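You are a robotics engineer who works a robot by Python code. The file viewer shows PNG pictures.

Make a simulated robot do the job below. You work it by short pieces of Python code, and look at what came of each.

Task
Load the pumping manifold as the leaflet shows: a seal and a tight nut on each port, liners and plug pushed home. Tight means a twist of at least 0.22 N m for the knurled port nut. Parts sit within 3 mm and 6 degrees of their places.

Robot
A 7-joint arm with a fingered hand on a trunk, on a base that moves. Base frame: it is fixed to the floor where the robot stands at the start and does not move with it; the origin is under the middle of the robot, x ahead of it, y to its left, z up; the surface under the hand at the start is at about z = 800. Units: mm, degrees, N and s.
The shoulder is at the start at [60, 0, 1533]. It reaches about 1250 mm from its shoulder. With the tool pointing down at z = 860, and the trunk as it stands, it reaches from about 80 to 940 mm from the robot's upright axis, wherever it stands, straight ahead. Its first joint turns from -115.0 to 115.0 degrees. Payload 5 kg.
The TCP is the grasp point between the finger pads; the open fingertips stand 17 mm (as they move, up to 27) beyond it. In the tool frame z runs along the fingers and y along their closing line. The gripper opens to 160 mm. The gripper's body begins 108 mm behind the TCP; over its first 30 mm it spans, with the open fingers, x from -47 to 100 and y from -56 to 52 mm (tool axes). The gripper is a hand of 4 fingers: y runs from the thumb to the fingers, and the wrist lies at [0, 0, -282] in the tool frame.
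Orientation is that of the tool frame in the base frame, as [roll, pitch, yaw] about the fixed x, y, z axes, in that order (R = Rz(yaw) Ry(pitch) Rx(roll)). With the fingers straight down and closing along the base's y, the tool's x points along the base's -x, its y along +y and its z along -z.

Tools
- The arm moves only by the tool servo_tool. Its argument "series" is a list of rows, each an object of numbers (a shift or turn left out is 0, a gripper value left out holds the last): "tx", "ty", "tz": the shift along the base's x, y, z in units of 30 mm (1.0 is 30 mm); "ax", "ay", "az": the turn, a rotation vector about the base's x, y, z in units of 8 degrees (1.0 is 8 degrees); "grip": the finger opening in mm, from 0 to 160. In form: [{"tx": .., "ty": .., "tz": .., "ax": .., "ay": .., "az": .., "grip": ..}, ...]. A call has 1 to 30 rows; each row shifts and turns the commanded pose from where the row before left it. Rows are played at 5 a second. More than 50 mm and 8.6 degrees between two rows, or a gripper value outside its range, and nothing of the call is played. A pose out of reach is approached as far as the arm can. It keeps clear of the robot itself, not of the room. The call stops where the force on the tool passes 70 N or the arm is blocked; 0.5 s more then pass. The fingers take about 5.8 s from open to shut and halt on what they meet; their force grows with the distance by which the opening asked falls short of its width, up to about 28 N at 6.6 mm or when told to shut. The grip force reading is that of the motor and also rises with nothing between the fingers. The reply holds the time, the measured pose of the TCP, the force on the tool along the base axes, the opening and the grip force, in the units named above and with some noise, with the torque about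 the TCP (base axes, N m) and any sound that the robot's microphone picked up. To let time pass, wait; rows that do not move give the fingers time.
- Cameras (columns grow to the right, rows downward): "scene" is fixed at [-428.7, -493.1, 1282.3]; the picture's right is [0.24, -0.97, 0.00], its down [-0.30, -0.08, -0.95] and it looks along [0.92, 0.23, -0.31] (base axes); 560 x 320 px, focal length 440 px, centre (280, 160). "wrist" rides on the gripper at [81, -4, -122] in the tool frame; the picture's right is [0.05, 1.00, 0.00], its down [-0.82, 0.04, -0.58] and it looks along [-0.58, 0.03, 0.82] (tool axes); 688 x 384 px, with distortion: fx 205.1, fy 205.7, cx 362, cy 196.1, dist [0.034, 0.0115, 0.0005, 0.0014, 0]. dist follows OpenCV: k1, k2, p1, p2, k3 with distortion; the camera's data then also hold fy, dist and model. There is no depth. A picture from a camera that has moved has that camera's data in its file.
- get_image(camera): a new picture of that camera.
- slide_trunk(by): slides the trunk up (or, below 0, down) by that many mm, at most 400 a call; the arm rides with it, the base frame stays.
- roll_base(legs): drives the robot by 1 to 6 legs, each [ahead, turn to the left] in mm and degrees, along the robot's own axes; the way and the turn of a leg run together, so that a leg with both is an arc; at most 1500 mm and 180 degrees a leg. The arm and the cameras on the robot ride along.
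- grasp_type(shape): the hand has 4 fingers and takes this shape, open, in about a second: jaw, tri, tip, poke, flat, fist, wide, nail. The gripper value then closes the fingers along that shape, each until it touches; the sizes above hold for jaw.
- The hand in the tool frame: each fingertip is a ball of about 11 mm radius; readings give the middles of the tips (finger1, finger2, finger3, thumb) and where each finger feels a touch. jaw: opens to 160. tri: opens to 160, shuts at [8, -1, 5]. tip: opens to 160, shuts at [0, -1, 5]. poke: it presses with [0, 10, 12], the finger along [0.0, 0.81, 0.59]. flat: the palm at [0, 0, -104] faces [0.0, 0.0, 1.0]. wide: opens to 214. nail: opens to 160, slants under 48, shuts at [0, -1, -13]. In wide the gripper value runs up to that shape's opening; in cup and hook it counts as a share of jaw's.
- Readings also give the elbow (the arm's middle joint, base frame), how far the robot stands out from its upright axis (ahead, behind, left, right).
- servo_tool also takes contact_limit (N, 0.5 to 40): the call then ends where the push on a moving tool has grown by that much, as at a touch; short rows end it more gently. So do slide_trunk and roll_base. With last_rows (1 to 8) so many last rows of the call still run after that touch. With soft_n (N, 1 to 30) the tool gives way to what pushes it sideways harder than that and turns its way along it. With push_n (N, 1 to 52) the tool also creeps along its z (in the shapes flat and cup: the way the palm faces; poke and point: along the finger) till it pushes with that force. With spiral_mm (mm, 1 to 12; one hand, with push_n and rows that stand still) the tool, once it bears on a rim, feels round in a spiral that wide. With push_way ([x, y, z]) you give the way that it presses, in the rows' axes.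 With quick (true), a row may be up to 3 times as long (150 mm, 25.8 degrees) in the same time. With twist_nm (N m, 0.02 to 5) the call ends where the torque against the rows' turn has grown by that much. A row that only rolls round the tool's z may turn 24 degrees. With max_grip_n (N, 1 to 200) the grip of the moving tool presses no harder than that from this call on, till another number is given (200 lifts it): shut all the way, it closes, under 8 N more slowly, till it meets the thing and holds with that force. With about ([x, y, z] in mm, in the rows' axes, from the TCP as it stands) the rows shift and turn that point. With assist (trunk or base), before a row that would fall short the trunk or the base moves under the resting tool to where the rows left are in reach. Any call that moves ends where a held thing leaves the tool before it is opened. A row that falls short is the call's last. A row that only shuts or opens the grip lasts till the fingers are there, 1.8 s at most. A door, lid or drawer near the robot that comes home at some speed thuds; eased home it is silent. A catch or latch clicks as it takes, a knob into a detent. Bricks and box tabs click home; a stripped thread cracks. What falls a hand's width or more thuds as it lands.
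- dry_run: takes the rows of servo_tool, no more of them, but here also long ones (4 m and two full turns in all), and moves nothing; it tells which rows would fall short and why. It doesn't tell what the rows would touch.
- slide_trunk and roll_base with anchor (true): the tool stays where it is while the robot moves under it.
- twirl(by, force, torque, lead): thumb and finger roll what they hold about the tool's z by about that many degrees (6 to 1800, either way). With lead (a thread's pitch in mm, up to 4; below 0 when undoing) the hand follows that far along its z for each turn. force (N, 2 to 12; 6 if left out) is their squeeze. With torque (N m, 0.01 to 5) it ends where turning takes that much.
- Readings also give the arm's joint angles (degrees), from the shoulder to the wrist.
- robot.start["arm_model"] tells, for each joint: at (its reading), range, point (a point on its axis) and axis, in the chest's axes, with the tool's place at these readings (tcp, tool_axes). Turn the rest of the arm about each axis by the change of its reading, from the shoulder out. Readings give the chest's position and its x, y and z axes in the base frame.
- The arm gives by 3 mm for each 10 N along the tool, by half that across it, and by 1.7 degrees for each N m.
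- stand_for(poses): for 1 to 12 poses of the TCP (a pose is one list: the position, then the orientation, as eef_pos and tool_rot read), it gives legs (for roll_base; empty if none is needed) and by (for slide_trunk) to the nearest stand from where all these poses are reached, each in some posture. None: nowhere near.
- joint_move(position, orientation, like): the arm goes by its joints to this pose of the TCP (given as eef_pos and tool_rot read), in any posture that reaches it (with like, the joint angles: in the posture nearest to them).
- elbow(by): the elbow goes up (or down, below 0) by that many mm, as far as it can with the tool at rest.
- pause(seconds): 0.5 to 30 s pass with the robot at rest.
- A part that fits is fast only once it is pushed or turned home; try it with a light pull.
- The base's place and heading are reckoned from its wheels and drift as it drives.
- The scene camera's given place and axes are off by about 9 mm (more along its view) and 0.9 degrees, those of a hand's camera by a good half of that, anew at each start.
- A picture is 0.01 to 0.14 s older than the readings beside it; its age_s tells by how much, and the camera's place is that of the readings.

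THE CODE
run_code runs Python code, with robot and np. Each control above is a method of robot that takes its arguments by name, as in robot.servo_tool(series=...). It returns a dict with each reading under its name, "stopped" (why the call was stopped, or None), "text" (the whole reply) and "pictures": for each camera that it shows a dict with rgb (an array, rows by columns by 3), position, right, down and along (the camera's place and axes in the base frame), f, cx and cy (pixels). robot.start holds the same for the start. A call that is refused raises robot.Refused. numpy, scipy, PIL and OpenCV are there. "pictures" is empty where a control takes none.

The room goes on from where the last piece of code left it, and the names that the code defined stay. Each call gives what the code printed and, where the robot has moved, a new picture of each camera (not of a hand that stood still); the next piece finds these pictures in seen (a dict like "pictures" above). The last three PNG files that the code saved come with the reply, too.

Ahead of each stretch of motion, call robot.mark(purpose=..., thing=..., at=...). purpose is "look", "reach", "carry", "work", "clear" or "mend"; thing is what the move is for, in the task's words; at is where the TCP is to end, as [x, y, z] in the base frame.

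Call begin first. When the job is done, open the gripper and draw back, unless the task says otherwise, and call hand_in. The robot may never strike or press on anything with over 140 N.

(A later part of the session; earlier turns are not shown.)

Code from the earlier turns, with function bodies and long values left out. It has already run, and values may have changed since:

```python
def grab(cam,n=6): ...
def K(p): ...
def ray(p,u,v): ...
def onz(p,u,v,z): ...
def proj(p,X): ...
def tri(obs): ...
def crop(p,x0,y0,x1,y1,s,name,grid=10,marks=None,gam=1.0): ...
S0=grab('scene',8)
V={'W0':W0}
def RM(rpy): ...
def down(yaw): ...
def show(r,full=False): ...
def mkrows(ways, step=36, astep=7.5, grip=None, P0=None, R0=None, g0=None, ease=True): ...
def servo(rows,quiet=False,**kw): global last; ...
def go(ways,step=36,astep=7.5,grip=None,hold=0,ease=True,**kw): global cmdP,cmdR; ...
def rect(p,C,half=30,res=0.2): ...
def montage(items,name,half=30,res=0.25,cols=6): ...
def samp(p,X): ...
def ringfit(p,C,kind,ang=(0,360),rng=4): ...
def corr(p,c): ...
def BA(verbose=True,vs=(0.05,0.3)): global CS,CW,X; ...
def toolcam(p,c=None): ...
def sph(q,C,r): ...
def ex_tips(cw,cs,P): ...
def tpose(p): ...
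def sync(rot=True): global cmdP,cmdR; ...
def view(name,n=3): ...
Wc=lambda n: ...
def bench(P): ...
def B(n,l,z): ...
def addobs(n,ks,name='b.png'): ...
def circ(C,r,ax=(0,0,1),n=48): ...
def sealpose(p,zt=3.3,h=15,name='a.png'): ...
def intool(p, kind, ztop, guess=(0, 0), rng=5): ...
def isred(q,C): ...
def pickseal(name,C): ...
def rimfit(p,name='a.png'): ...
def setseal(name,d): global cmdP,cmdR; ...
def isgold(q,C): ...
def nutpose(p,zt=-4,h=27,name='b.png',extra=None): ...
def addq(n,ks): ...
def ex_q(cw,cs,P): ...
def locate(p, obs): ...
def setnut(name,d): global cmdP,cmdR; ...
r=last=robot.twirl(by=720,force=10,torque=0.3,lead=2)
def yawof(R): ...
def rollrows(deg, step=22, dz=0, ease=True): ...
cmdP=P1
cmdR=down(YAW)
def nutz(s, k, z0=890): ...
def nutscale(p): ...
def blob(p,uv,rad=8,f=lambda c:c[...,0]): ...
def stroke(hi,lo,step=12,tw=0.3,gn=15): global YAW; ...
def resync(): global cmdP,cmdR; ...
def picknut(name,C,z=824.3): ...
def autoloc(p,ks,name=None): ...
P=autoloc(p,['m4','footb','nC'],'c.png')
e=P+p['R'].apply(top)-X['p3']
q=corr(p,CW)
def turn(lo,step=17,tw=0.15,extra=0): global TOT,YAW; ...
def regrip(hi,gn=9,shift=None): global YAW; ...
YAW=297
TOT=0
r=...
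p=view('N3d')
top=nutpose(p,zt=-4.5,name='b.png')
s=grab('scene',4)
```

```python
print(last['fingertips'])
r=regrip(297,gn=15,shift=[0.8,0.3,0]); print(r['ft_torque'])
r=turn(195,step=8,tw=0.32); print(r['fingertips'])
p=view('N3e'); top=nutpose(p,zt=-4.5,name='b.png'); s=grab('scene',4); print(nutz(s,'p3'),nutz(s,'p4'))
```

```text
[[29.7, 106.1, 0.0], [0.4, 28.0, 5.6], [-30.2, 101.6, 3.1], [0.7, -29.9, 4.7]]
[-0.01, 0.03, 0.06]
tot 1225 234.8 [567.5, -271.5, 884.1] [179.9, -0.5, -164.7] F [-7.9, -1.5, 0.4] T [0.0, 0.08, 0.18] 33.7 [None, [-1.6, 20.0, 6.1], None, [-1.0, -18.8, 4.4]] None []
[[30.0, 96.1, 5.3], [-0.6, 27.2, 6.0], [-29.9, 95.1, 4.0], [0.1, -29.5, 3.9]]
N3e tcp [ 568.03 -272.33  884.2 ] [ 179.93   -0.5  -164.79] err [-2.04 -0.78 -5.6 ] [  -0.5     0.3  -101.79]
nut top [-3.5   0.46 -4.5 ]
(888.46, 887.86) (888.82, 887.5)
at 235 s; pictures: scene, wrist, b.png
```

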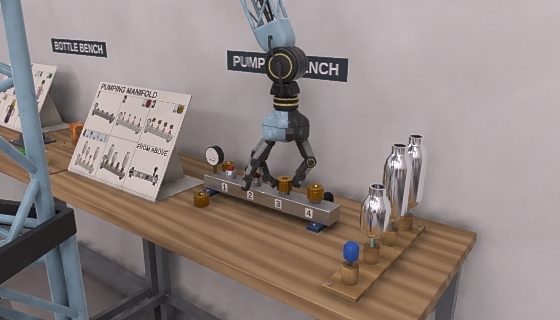

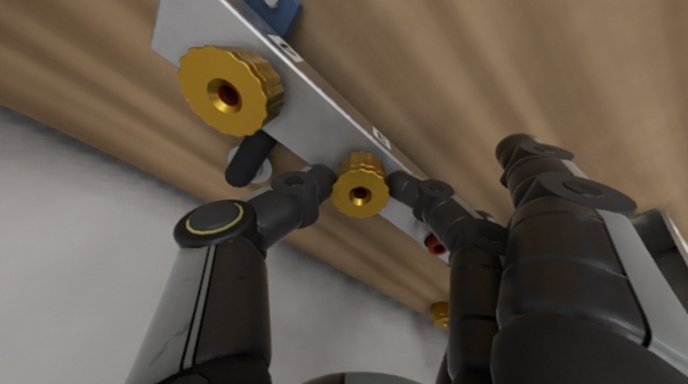

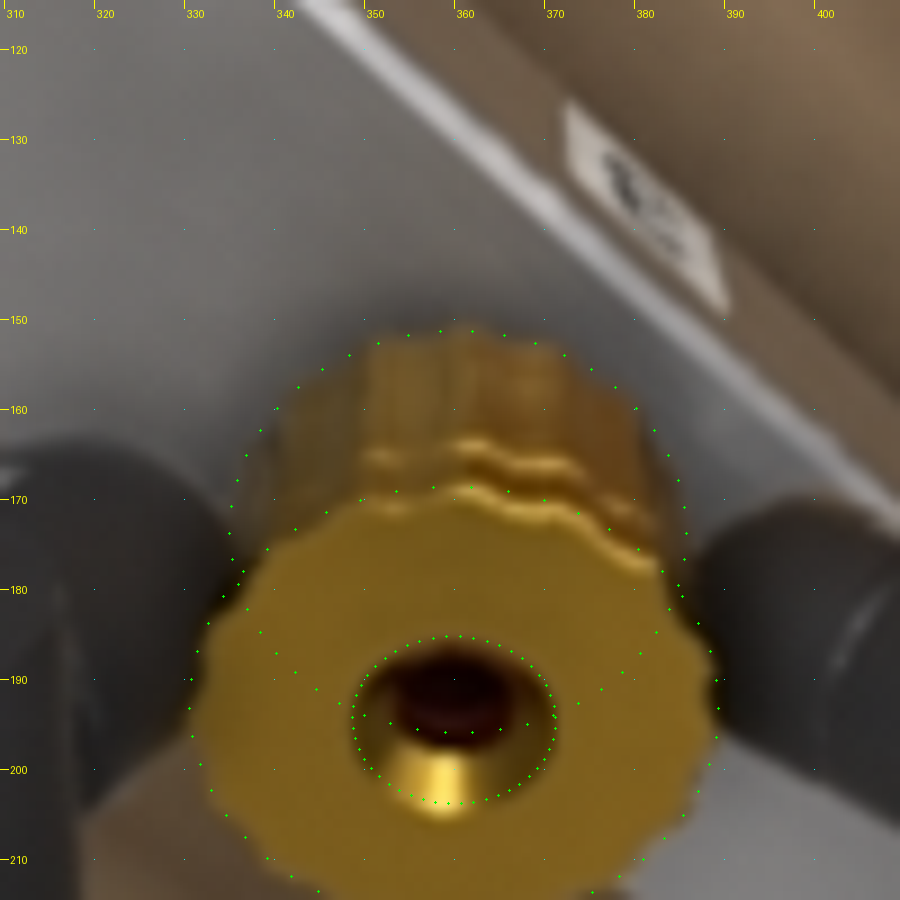

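```python
r=servo([dict(grip=47)]); r=servo(rollrows(YAW-260)); YAW=260
p=view('N3f'); top=nutpose(p,zt=-4,name='a.png')
if abs(top[0])<1.5:
    r=servo([dict(grip=26)],max_grip_n=22); p=view('N3g'); top=nutpose(p,zt=-4,name='a.png')
    r=turn(235,step=3,tw=0.33); print(r['fingertips'])
    p=view('N3h'); top=nutpose(p,zt=-4,name='b.png')
```

```text
t 237.6 pos [567.1, -271.7, 884.1] rot [179.9, -0.5, -164.7] F [0.1, -0.5, -0.7] T [-0.01, 0.02, -0.04] gap 46.6 gf 0.0 stop None
    mean force : [-0.37, 0.2, 0.49]
    joints allow a turn about the tool's z of : [10.0, -360.0]
t 238.9 pos [570.0, -271.8, 883.1] rot [179.9, -0.2, -99.9] F [-0.4, 0.4, 0.5] T [0.03, 0.03, -0.04] gap 46.6 gf 0.1 stop None
    joints allow a turn about the tool's z of : [80.0, -360.0]
N3f tcp [ 570.42 -270.71  884.58] [ 179.8    -0.16 -100.05] err [ 0.34  0.84 -5.22] [ -0.19   0.18 -37.05]
nut top [-0.62  0.26 -4.  ]
t 240.2 pos [569.9, -270.7, 883.6] rot [179.8, 0.0, -100.3] F [-0.1, -0.3, 0.8] T [0.0, 0.08, -0.09] gap 33.4 gf 21.7 stop None
    mean force : [0.27, -0.15, -0.06]
    touch : [None, [0.7, 20.3, 6.5], None, [-1.6, -19.6, 4.2]]
    joints allow a turn about the tool's z of : [80.0, -360.0]
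N3g tcp [ 570.77 -271.5   883.4 ] [ 179.83   -0.08 -100.3 ] err [ 0.7   0.05 -6.4 ] [ -0.11   0.16 -37.3 ]
nut top [-0.44  0.66 -4.  ]
tot 1237 242.6 [570.6, -270.9, 882.6] [179.7, -0.1, -112.3] F [1.3, -0.6, -0.2] T [0.01, 0.06, 0.22] 33.0 [None, [0.0, 20.1, 5.7], None, [-0.1, -19.1, 3.7]] stopped in row 6: the torque grew by the amount asked; the commanded pose is now the measured one []
[[30.1, 94.7, 4.8], [-0.9, 27.4, 5.6], [-29.5, 94.2, 5.1], [0.0, -29.0, 4.7]]
N3h tcp [ 570.43 -271.7   882.25] [ 179.6    -0.2  -112.26] err [ 0.35 -0.14 -7.55] [ -0.23   0.41 -49.26]
nut top [-1.39  0.51 -4.  ]
at 243 s; pictures: scene, wrist, a.png, b.png
```

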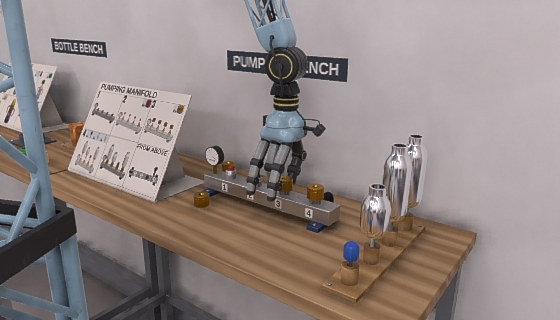

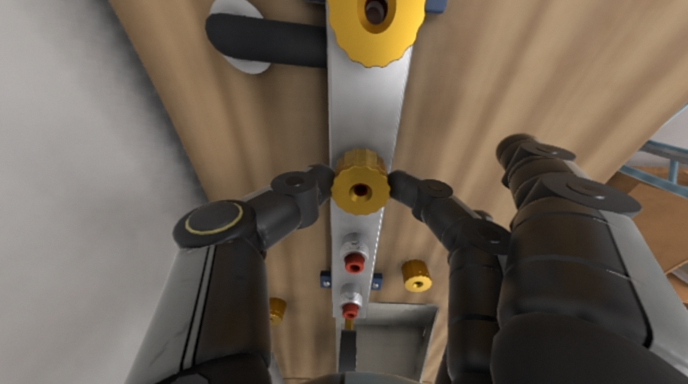

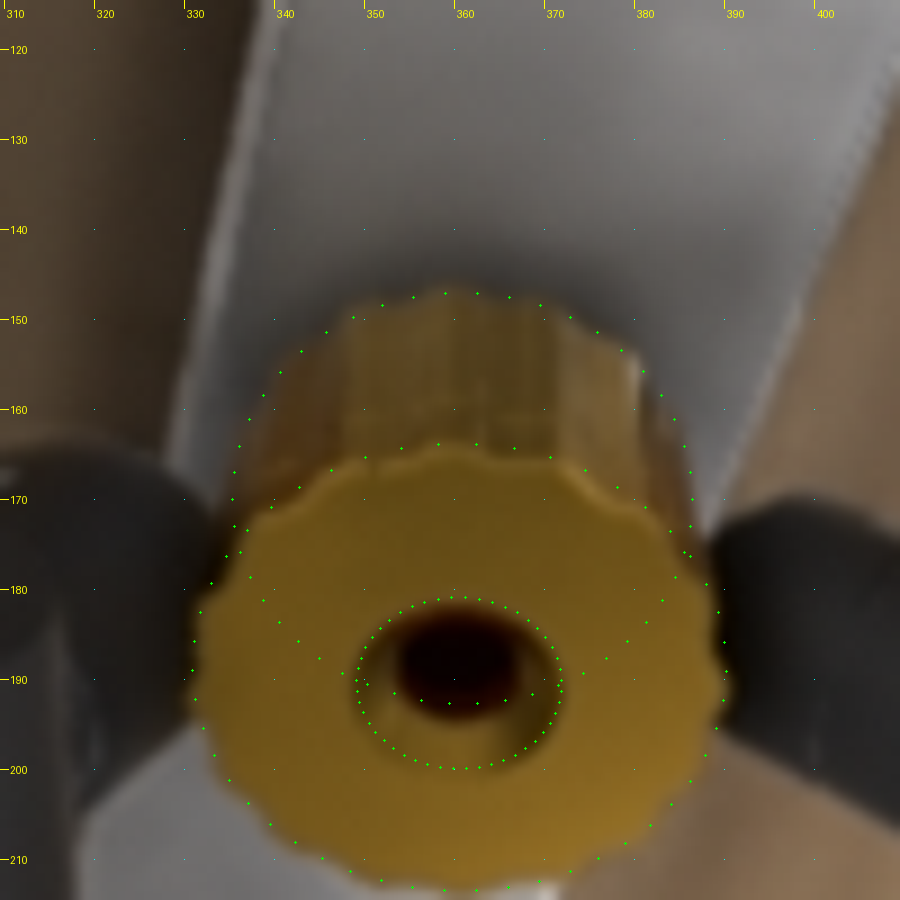

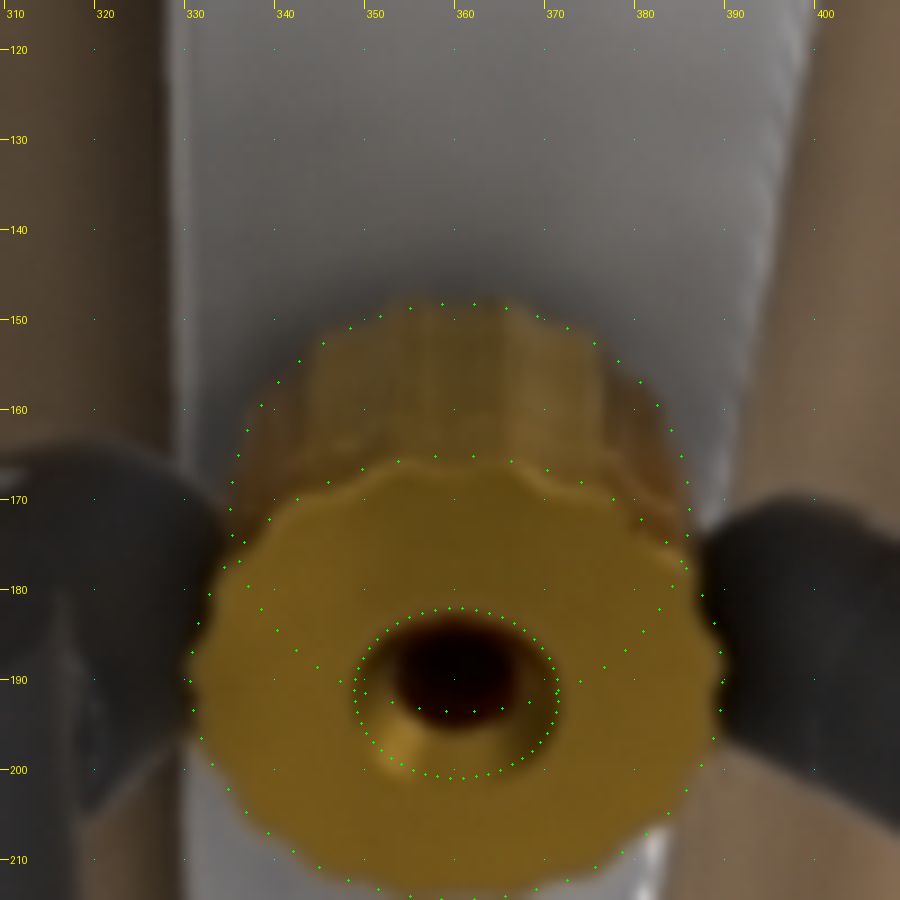

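```python
r=servo(rollrows(4.5,step=1.5,ease=False)+[dict(az=0.)]*2,twist_nm=0.18); print(r['fingertips'])
p=view('N3i'); top=nutpose(p,zt=-4.5,name='b.png')
```

```text
t 243.8 pos [570.8, -270.5, 882.6] rot [179.6, -0.1, -114.9] F [-0.5, 1.0, 0.4] T [0.0, 0.03, 0.25] gap 33.0 gf 22.2 stop stopped in row 4: the torque grew by the amount asked; the commanded pose is now the measured one
    touch : [None, [-0.3, 19.7, 6.5], None, [0.1, -18.4, 4.2]]
    joints allow a turn about the tool's z of : [60.0, -360.0]
    stopped in row 4 : the torque grew by the amount asked; the commanded pose is now the measured one
[[30.1, 94.7, 4.8], [-0.9, 27.4, 5.6], [-29.5, 94.2, 5.1], [0.7, -27.9, 4.3]]
N3i tcp [ 571.11 -271.49  883.51] [ 179.47   -0.16 -114.91] err [ 1.03  0.06 -6.29] [ -0.18   0.55 -51.91]
nut top [-0.53  0.59 -4.5 ]
at 244 s; pictures: scene, wrist, b.png
```

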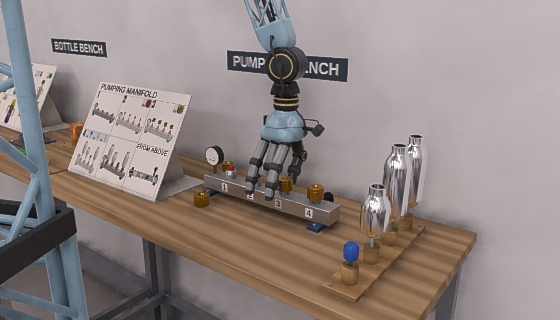

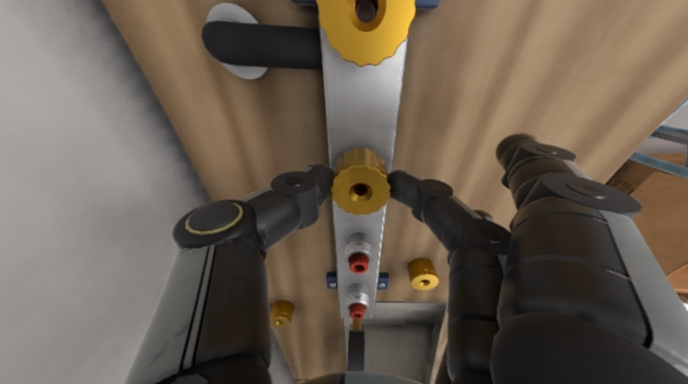

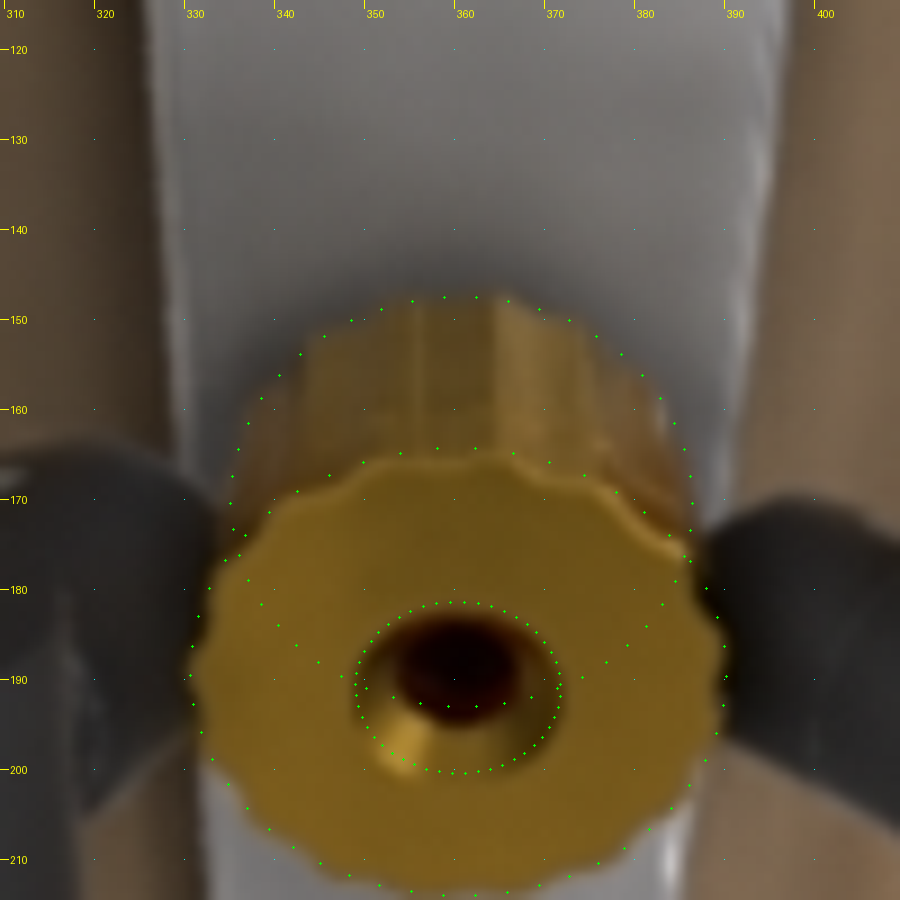

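```python
robot.mark(purpose='clear',thing='port nut',at=[570,-271,918])
r=servo([dict(grip=56)]); resync()
robot.mark(purpose='reach',thing='port nut',at=[557,-53,824])
T=np.r_[X['nC'][:2],856]
r=go([(cmdP+[0,0,34],None),(B(-75,-85,917),down(275)),(T+[-3,-6,14],down(297)),(T,None)],hold=2)
p=view('NC1'); q,C=intool(p,'n',828.3); print(C,isgold(q,C)); crop(p,290,120,430,220,6,'a.png',marks=proj(q,circ(C,20))); print(r['joint angles'],r['fingertips'])
```

```text
t 245.3 pos [571.1, -270.6, 882.7] rot [179.6, -0.2, -115.2] F [-0.5, 0.6, -0.8] T [0.01, 0.02, -0.02] gap 55.0 gf 0.0 stop None
    mean force : [-0.19, 0.15, 0.58]
    joints allow a turn about the tool's z of : [60.0, -360.0]
t 248.0 pos [555.1, -51.9, 855.7] rot [-180.0, 0.0, -63.0] F [0.1, -0.6, 0.0] T [-0.01, 0.0, 0.0] gap 55.0 gf 0.1 stop None
    mean force : [0.1, 0.37, -0.44]
    joints allow a turn about the tool's z of : [180.0, -190.0]
NC1 tcp [555.86 -52.71 854.63] [-179.97   -0.05  -62.99] err [-0.89 -0.08 -1.37] [-0.03 -0.05  0.01]
[ 1.23 -1.1  27.28] 1.0
[-11.2, 79.8, -17.2, 108.0, 113.0, 18.5, 46.9] [[30.0, 123.7, -15.3], [-0.4, 37.9, 6.0], [-29.8, 121.6, -12.9], [0.0, -40.3, 4.7]]
at 248 s; pictures: scene, wrist, a.png
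```

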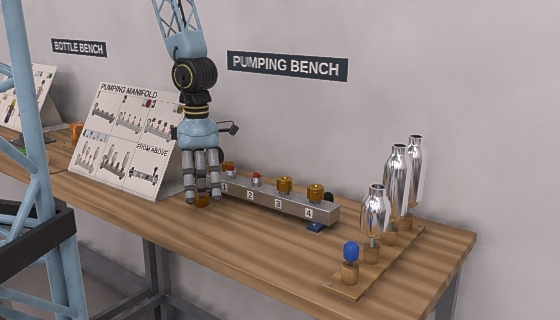

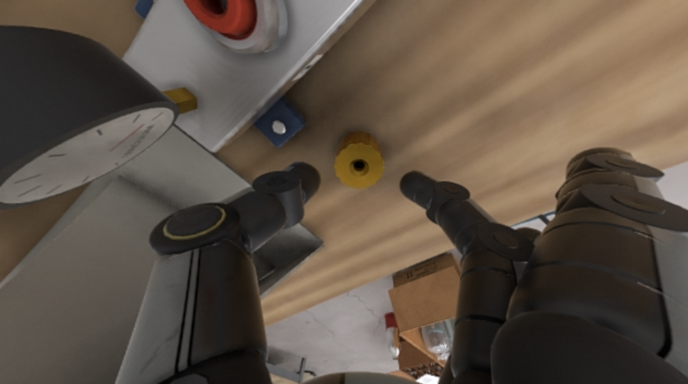

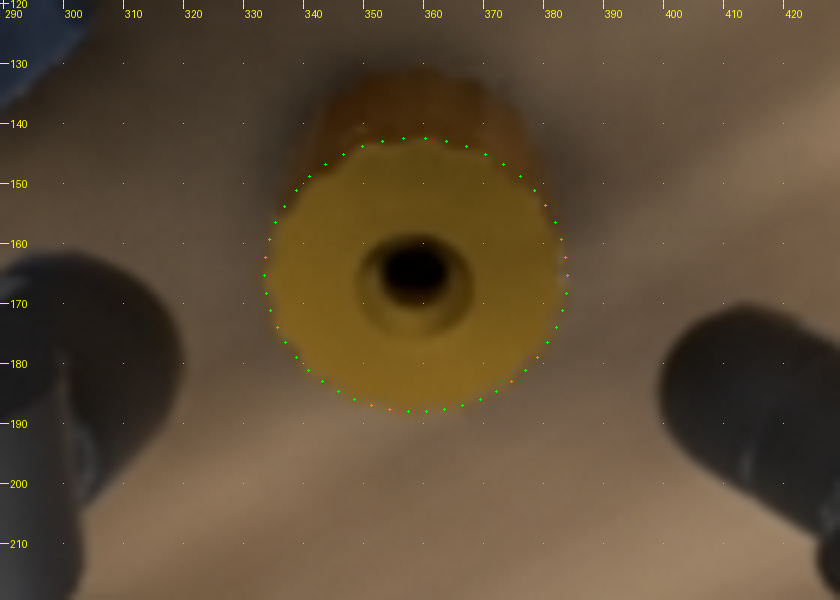

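```python
if picknut('NC2',C*0.6,z=824.3):
    p=view('NC3'); top=nutpose(p,zt=-4.2,name='b.png')
    robot.mark(purpose='carry',thing='port nut',at=[605,-188,890])
    T=X['p2']-cmdR.apply([top[0],top[1],0])+[0.3,0,0]; T[2]=912
    r=go([(cmdP+[-1,-2,45],None),(B(-72,-70,920),None),(T+[-8,5,10],None),(T,None)],step=30,hold=2)
    p=view('N2a'); q=corr(p,CW); top=nutpose(p,zt=-4.2,name='b.png',extra=proj(q,circ(X['p2']-[0,0,25],13.2)))
    print('nut-port',p['P']+p['R'].apply(top)-X['p2'],p['eef']+p['R'].apply(top)-X['p2'])
    P=autoloc(p,['m3'],'c.png'); e=P+p['R'].apply(top)-X['p2']; print(top,P,'nut-port',e)
```

```text
t 249.3 pos [556.7, -53.9, 824.0] rot [-180.0, 0.0, -63.0] F [-0.1, -0.1, 0.2] T [0.01, 0.0, 0.02] gap 55.0 gf 0.0 stop None
    joints allow a turn about the tool's z of : [180.0, -160.0]
NC2 tcp [557.92 -54.12 824.21] [-179.95   -0.13  -63.02] err [ 0.03 -1.14 -0.09] [-0.09 -0.11 -0.02]
[-0.88 -0.6  -4.1 ] 1.0
t 250.8 pos [556.8, -53.7, 823.5] rot [-180.0, 0.0, -63.0] F [0.8, 0.1, 0.7] T [0.01, 0.01, 0.01] gap 35.3 gf 9.2 stop None
    mean force : [0.0, -0.06, 0.17]
    touch : [None, [-0.5, 19.5, 6.4], None, [0.9, -20.0, 4.4]]
    joints allow a turn about the tool's z of : [180.0, -160.0]
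[[29.8, 104.4, 0.1], [0.3, 27.4, 6.2], [-29.6, 102.7, 1.8], [-0.2, -30.0, 4.3]]
NC3 tcp [557.98 -53.86 823.8 ] [-179.96   -0.14  -63.02] err [ 0.09 -0.87 -0.5 ] [-0.11 -0.1  -0.02]
nut top [-1.1  -0.13 -4.2 ]
t 253.3 pos [604.7, -188.0, 912.1] rot [179.9, 0.0, -63.0] F [0.3, 0.1, -1.7] T [0.02, 0.0, 0.01] gap 35.3 gf 9.1 stop None
    mean force : [0.21, -0.06, -1.73]
    touch : [None, [-1.2, 18.7, 5.9], None, [1.7, -20.0, 3.4]]
    joints allow a turn about the tool's z of : [100.0, -360.0]
N2a tcp [ 605.78 -188.18  912.8 ] [-179.96    0.    -63.04] err [-0.43  0.65  0.8 ] [ 0.02 -0.04 -0.04]
nut top [-0.96  0.21 -4.2 ]
nut-port [-0.37  0.37 44.59] [-1.46  0.55 43.89]
locate [-0.    0.98 -0.72] res [-0.21  0.04]
[-0.96  0.21 -4.2 ] [ 605.78 -187.2   912.08] nut-port [-0.38  1.35 43.87]
at 253 s; pictures: scene, wrist, a.png, b.png, c.png
```

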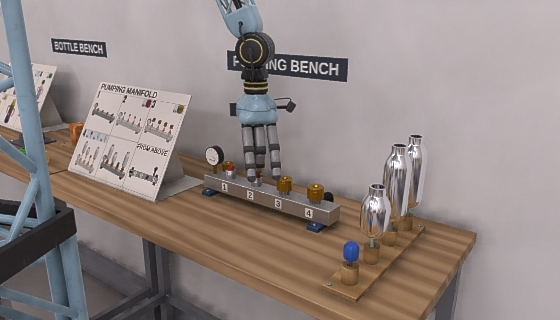

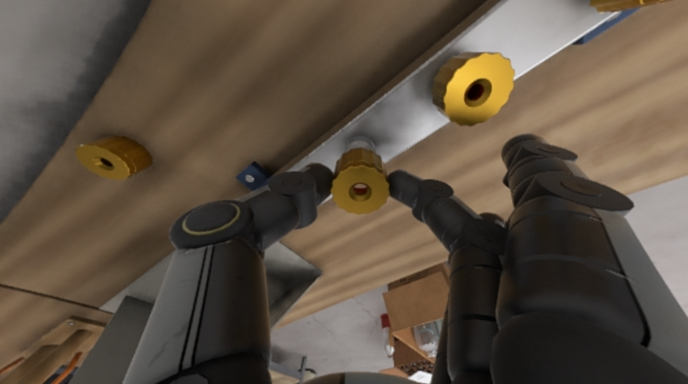

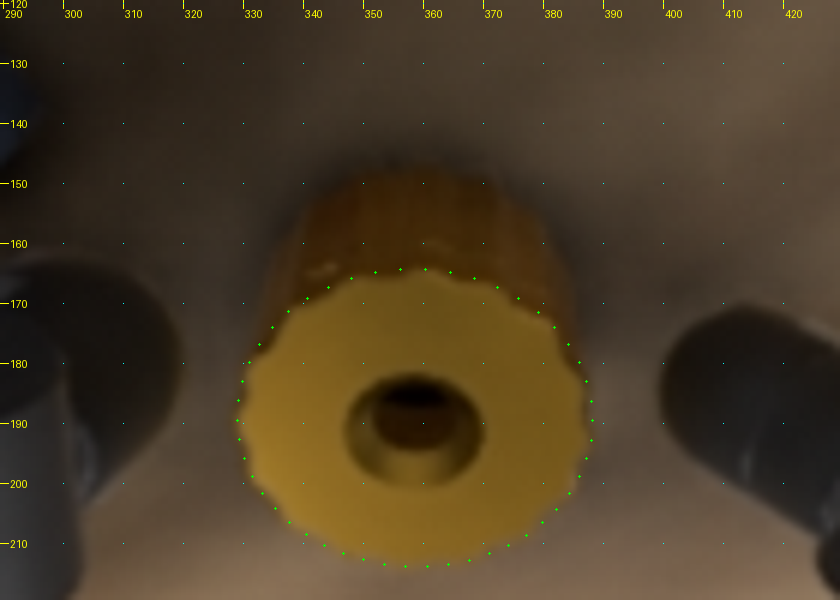

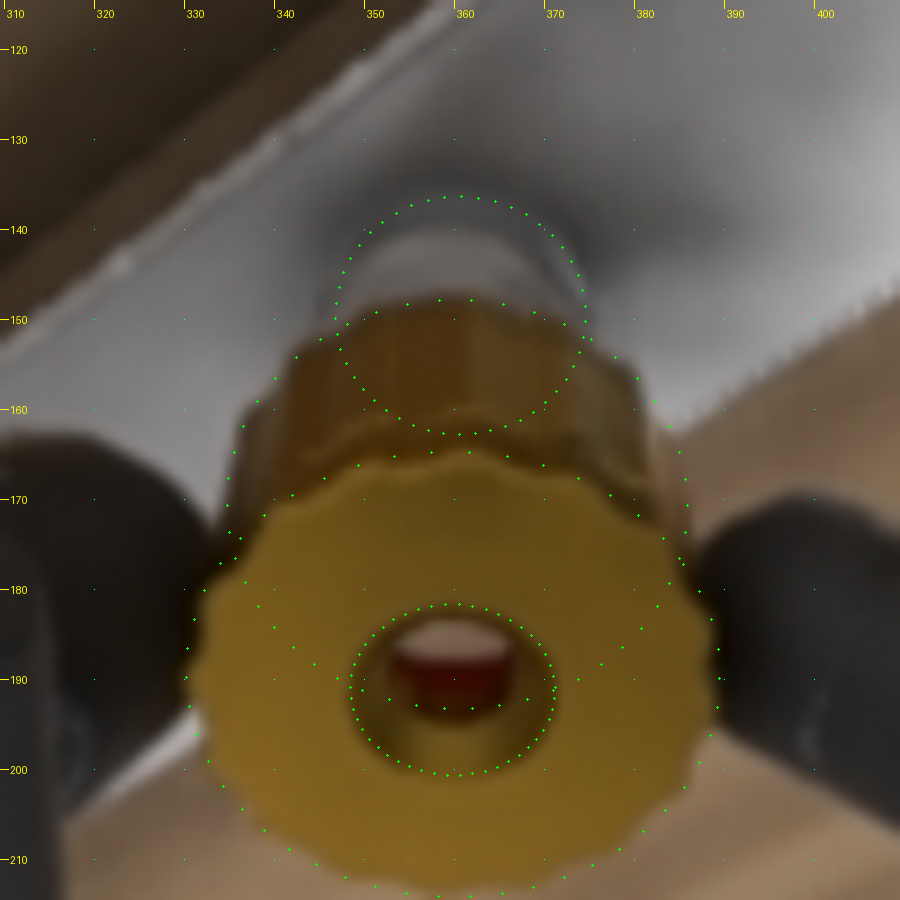

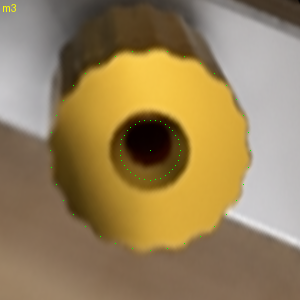

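```python
q=corr(p,CW); q['position']=q['position']+P-p['P']; print('nD',ringfit(q,X['nD'],'n',rng=6),X['nD'])
top=setnut('N2b',[0.4,-0.9])
```

```text
nD [822.22 -28.88 828.06] [820.38 -29.41 828.06]
t 255.7 pos [605.6, -187.7, 889.6] rot [179.9, 0.0, -62.9] F [0.1, 0.6, -1.5] T [0.0, 0.03, 0.01] gap 34.8 gf 8.7 stop stopped in row 9: the force on the tool changed by as much as was asked; the commanded pose now lies on the row's line, as far along as the tool got
    touch : [None, [-0.6, 18.8, 5.7], None, [0.7, -19.7, 3.9]]
    joints allow a turn about the tool's z of : [100.0, -360.0]
    stopped in row 9 : the force on the tool changed by as much as was asked; the commanded pose now lies on the row's line, as far along as the tool got
N2b tcp [ 606.52 -188.59  889.5 ] [-179.98   -0.07  -62.96] err [-0.1   1.15 -0.1 ] [-0.05 -0.05  0.04]
nut top [-1.54  0.23 -3.2 ]
at 256 s; pictures: scene, wrist, b.png, a.png
```

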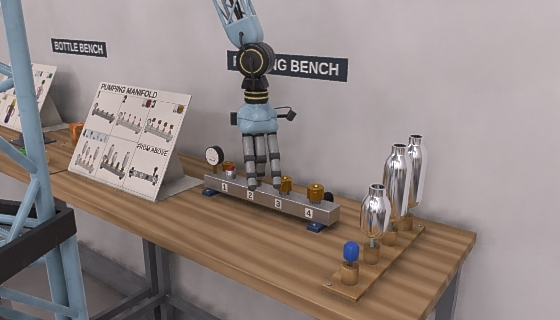

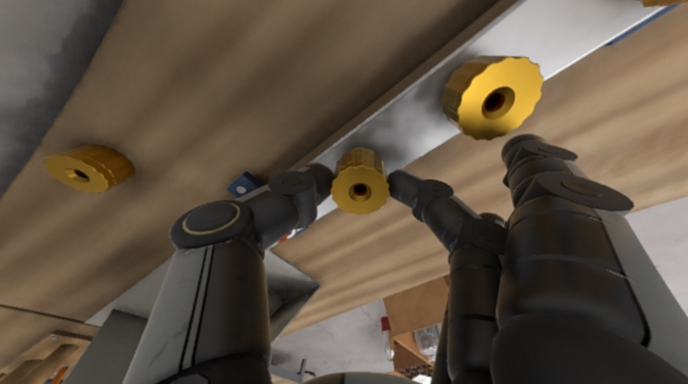

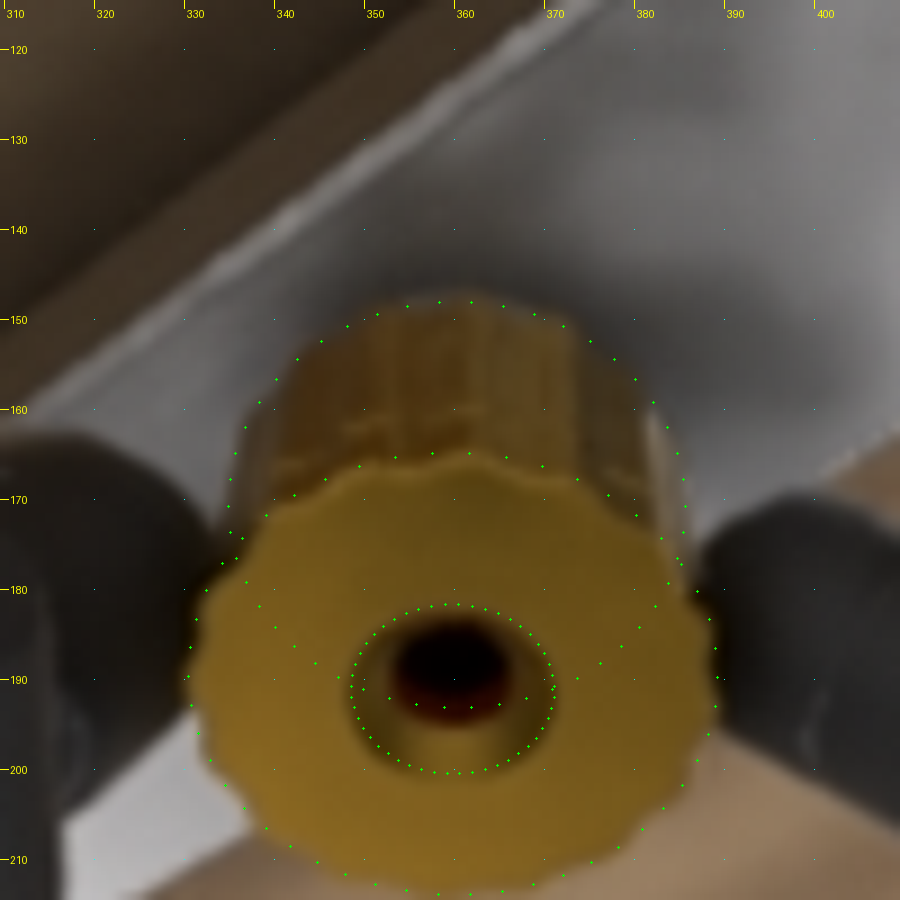

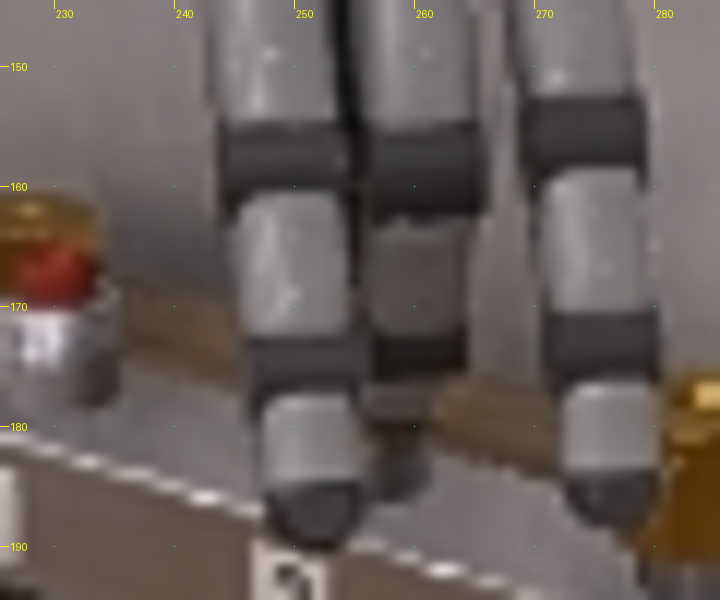

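```python
robot.mark(purpose='work',thing='port nut',at=[605,-188,884])
YAW=297; TOT=0
r=turn(200,extra=0.6)
while TOT<1030 and not r['stopped']:
    regrip(297); r=turn(200,step=21 if TOT<900 else 15)
    if 250<TOT<330:
        s=grab('scene',4); z=nutz(s,'p2'); print(z)
        if z[1]>892.3: break
p=view('N2d'); top=nutpose(p,zt=-4.5,name='b.png'); s=grab('scene',4); print(nutz(s,'p2'),nutz(s,'p3'),nutz(s,'p4')); crop(s,200,140,340,215,8,'a.png')
```

```text
tot 98 257.5 [604.7, -188.4, 889.0] [179.8, 0.1, -160.5] F [-0.9, 3.5, 0.9] T [0.08, 0.02, 0.08] 34.5 [None, [-1.3, 21.7, 6.0], None, [1.5, -18.4, 4.1]] None []
tot 195 264.9 [603.3, -188.9, 885.8] [179.6, -0.1, -160.6] F [-3.1, 1.1, -0.1] T [0.02, 0.04, 0.05] 35.4 [None, [0.9, 20.5, 6.2], None, [0.2, -17.5, 4.3]] None []
tot 293 271.1 [603.5, -187.7, 885.3] [179.9, 0.0, -160.4] F [-4.6, 1.7, 0.0] T [0.06, 0.05, 0.04] 35.1 [None, [1.4, 19.3, 5.9], None, [-2.2, -19.6, 2.8]] None []
(891.39, 891.58)
tot 390 278.4 [602.7, -189.3, 885.5] [179.6, 0.0, -160.1] F [-5.8, 1.9, 0.3] T [0.03, 0.02, 0.05] 36.7 [None, [0.0, 20.5, 5.8], None, [-2.4, -19.1, 2.1]] None []
tot 487 285.5 [603.0, -189.2, 886.2] [179.8, -0.2, -160.4] F [-5.2, 1.5, 0.2] T [0.03, 0.06, 0.05] 35.4 [None, [-2.2, 19.7, 6.5], None, [-1.5, -20.1, 3.9]] None []
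tot 584 292.6 [604.3, -188.6, 886.3] [179.8, 0.2, -160.4] F [-2.1, 0.6, -0.1] T [0.02, 0.04, 0.05] 33.7 [None, [-0.6, 19.5, 5.2], None, [1.4, -19.2, 4.2]] None []
tot 682 298.8 [602.9, -189.3, 885.8] [180.0, 0.0, -160.2] F [-4.8, 2.7, 0.0] T [0.06, 0.06, 0.0] 34.8 [None, [0.7, 20.4, 6.0], None, [0.5, -17.7, 4.3]] None []
tot 779 306.0 [605.1, -188.1, 885.4] [179.7, -0.1, -160.5] F [-2.8, 2.4, 0.1] T [0.07, 0.05, 0.05] 34.8 [None, [-0.3, 20.4, 5.7], None, [0.2, -17.2, 4.2]] None []
tot 876 312.6 [604.2, -187.9, 884.4] [-180.0, 0.0, -160.3] F [-3.8, 0.3, 0.3] T [0.02, 0.02, 0.02] 34.9 [None, [0.7, 21.0, 6.1], None, [-1.2, -20.1, 4.2]] None []
tot 973 319.7 [602.0, -190.2, 885.6] [180.0, -0.1, -160.4] F [-4.0, 2.9, 1.4] T [0.11, 0.05, 0.04] 34.5 [None, [-2.1, 20.9, 5.4], None, [-2.3, -19.2, 4.6]] None []
tot 1070 328.0 [603.2, -190.2, 883.9] [179.9, -0.2, -160.2] F [-3.9, 3.3, 0.5] T [0.06, 0.01, 0.05] 36.0 [None, [-1.3, 20.2, 5.7], None, [0.0, -18.9, 4.1]] None []
N2d tcp [ 603.52 -190.4   882.78] [ 179.88   -0.24 -160.25] err [-3.09 -0.66 -6.82] [ -0.2    0.22 -97.25]
nut top [-2.67  1.61 -4.5 ]
(888.46, 888.17) (891.53, 887.76) (887.84, 887.5)
at 328 s; pictures: scene, wrist, b.png, a.png
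```

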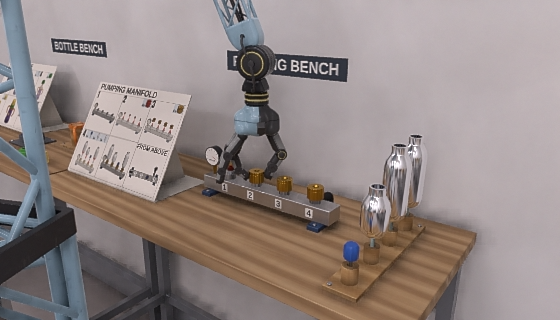

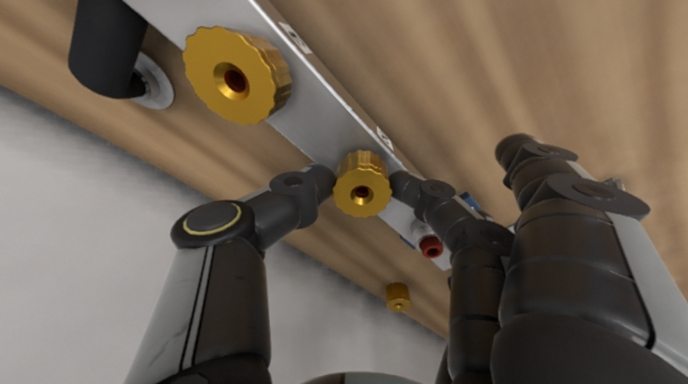

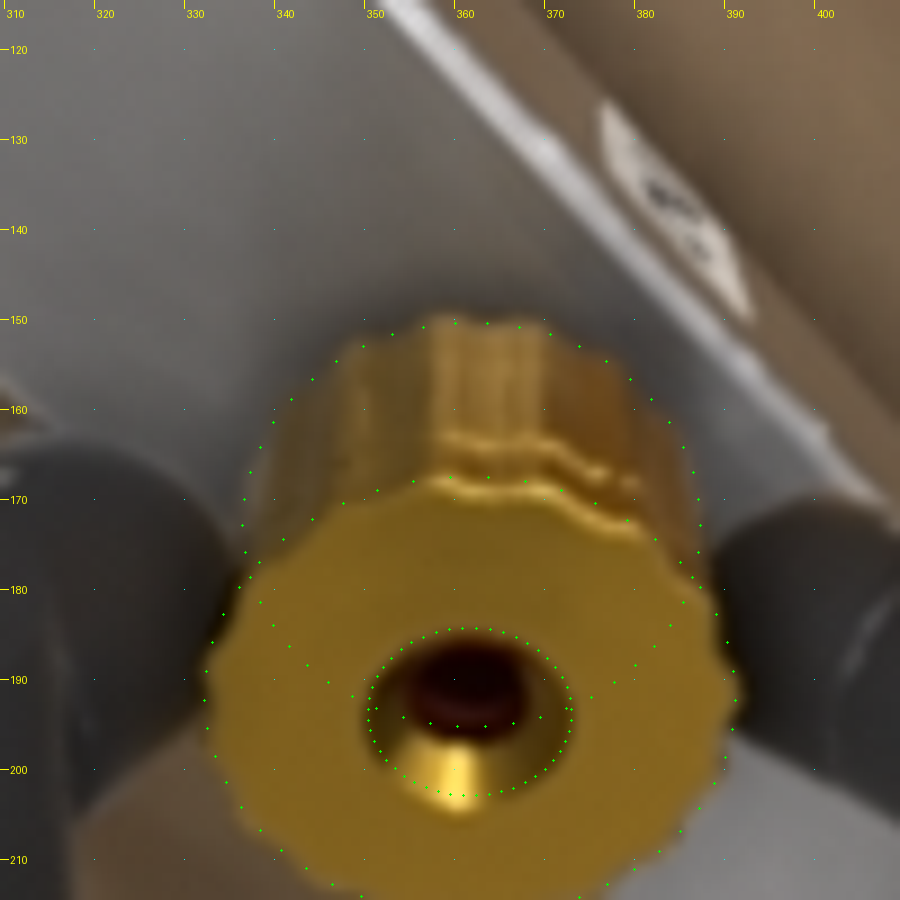

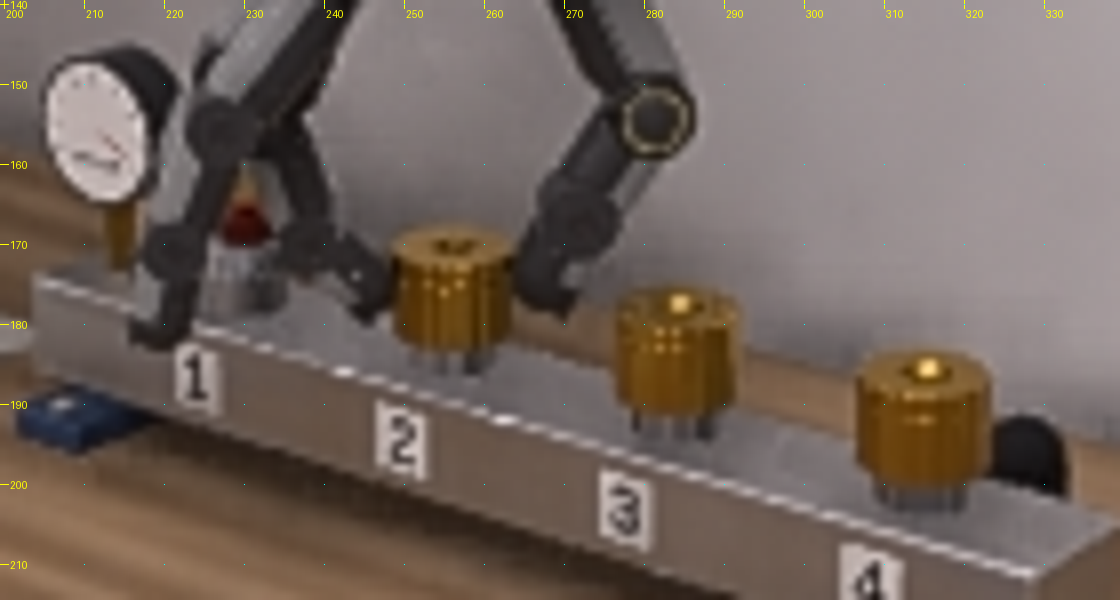

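```python
def firm(hi,lo,k,name,shift=None):
    global YAW
    servo([dict(grip=47)],quiet=True)
    rows=rollrows(YAW-hi)
    if shift is not None: rows=[dict(tx=float(shift[0]/30),ty=float(shift[1]/30),tz=float(shift[2]/30),az=1.0)]+rollrows(YAW+8-hi)
    servo(rows,quiet=True); YAW=hi
    p=view(name+'a'); zt=(p['P'][2]+p['eef'][2])/2-888; top=nutpose(p,zt=zt,name='a.png'); d=top-[-0.3,0.2,zt]
    row=dict(grip=26)
    if np.linalg.norm(d)>1.0:
        d=p['R'].apply(d)*0.8; servo([dict(tx=float(d[0]/30),ty=float(d[1]/30))],quiet=True)
    r=servo([row],max_grip_n=22); t0=r['ft_torque'][2]
    r=turn(lo,step=5,tw=float(np.clip(0.35-0.7*t0,0.28,0.42))); print(r['fingertips'])
    p=view(name+'b'); top=nutpose(p,zt=zt,name='b.png'); return r
r=firm(297,205,'p2','N2e',shift=[0.3,1.0,0])
```

```text
N2ea tcp [ 607.04 -190.68  883.02] [179.77  -0.14 -62.66] err [ 0.42 -0.94 -6.58] [-0.23  0.14  0.34]
nut top [-2.6  -0.58 -4.69]
t 333.9 pos [604.6, -187.7, 883.0] rot [179.7, 0.0, -63.1] F [0.6, -0.1, 0.1] T [-0.03, 0.05, 0.03] gap 34.9 gf 21.6 stop None
    mean force : [0.27, 0.12, 0.03]
    touch : [None, [0.8, 18.8, 4.9], None, [0.6, -20.4, 3.3]]
    joints allow a turn about the tool's z of : [100.0, -360.0]
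tot 1145 338.0 [604.8, -187.3, 882.7] [179.7, -0.3, -138.0] F [-0.1, 0.9, 0.7] T [0.03, 0.02, 0.16] 34.6 [None, [-0.8, 19.0, 5.1], None, [1.2, -20.2, 3.1]] stopped in row 17: the torque grew by the amount asked; the commanded pose is now the measured one []
[[30.1, 102.1, 2.1], [-0.3, 25.7, 5.2], [-29.8, 96.2, 4.2], [0.4, -29.4, 4.7]]
N2eb tcp [ 605.94 -187.68  882.55] [ 179.71   -0.19 -138.24] err [-0.68  2.05 -7.05] [ -0.15   0.34 -75.24]
nut top [-1.02  0.04 -4.69]
at 338 s; pictures: scene, wrist, a.png, b.png
```

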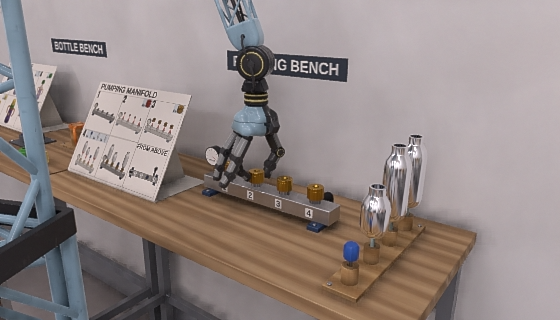

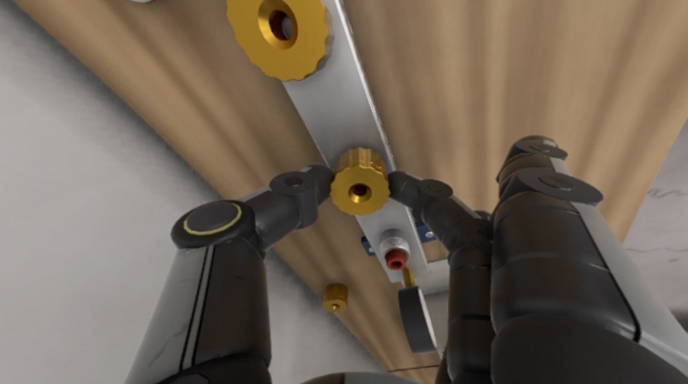

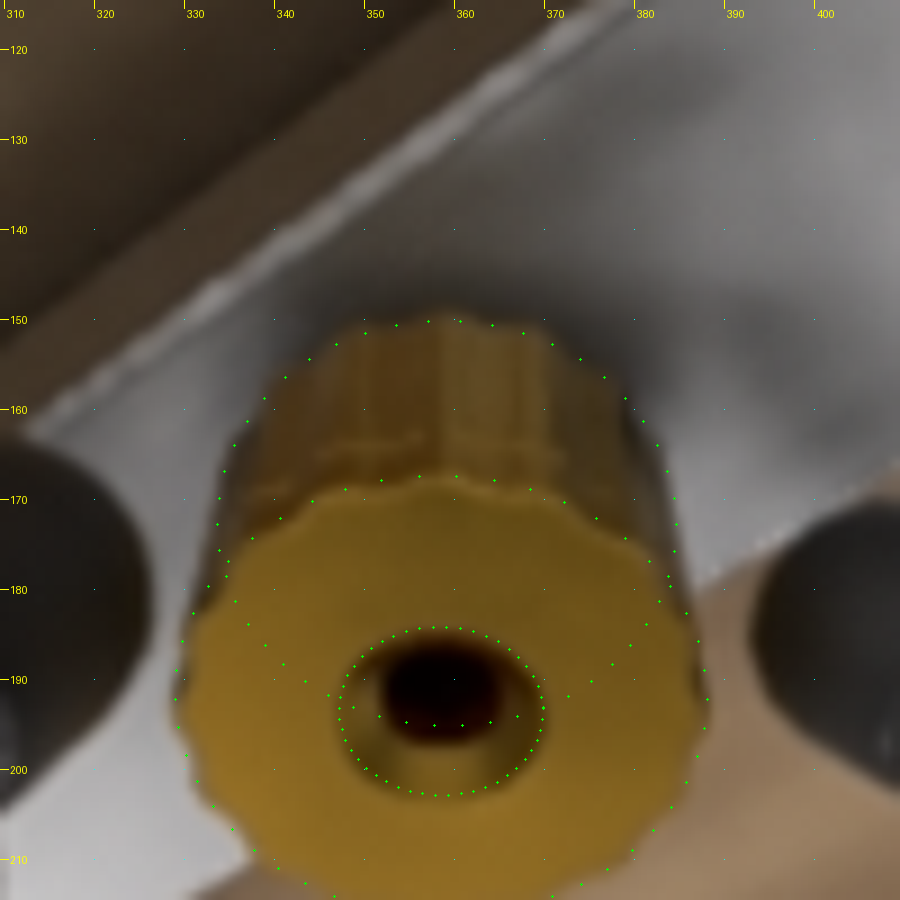

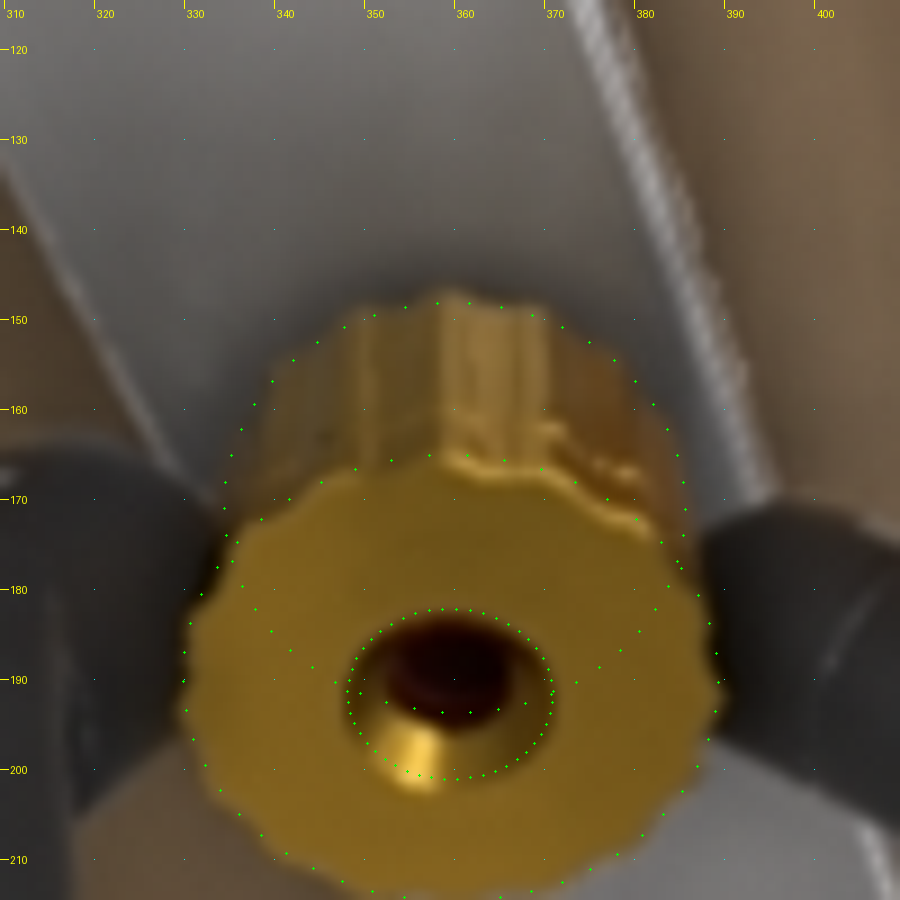

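```python
r=servo(rollrows(4,step=1.4,ease=False)+[dict(az=0.)]*2,twist_nm=0.22); print(r['joint angles'])
p=view('N2i'); top=nutpose(p,zt=-4.7,name='b.png')
crop(S0,60,215,220,320,8,'a.png',gam=0.7); crop(V['W1'],0,85,200,150,7,'b.png'); crop(V['W0'],110,0,380,135,5,'c.png')
```

```text
t 339.4 pos [604.7, -187.5, 882.6] rot [179.5, -0.1, -141.0] F [-1.0, 0.2, 0.1] T [0.03, 0.06, 0.31] gap 34.5 gf 21.8 stop stopped in row 4: the torque grew by the amount asked; the commanded pose is now the measured one
    touch : [None, [-0.6, 19.7, 5.3], None, [0.8, -19.8, 2.8]]
    joints allow a turn about the tool's z of : [20.0, -360.0]
    stopped in row 4 : the torque grew by the amount asked; the commanded pose is now the measured one
[0.6, 78.2, -21.2, 99.9, 81.7, 21.2, 144.5]
N2i tcp [ 605.46 -188.18  882.51] [ 179.54   -0.16 -141.11] err [-1.16  1.55 -7.09] [ -0.06   0.52 -78.11]
nut top [-1.25  0.07 -4.7 ]
at 339 s; pictures: scene, wrist, a.png, b.png, c.png
```

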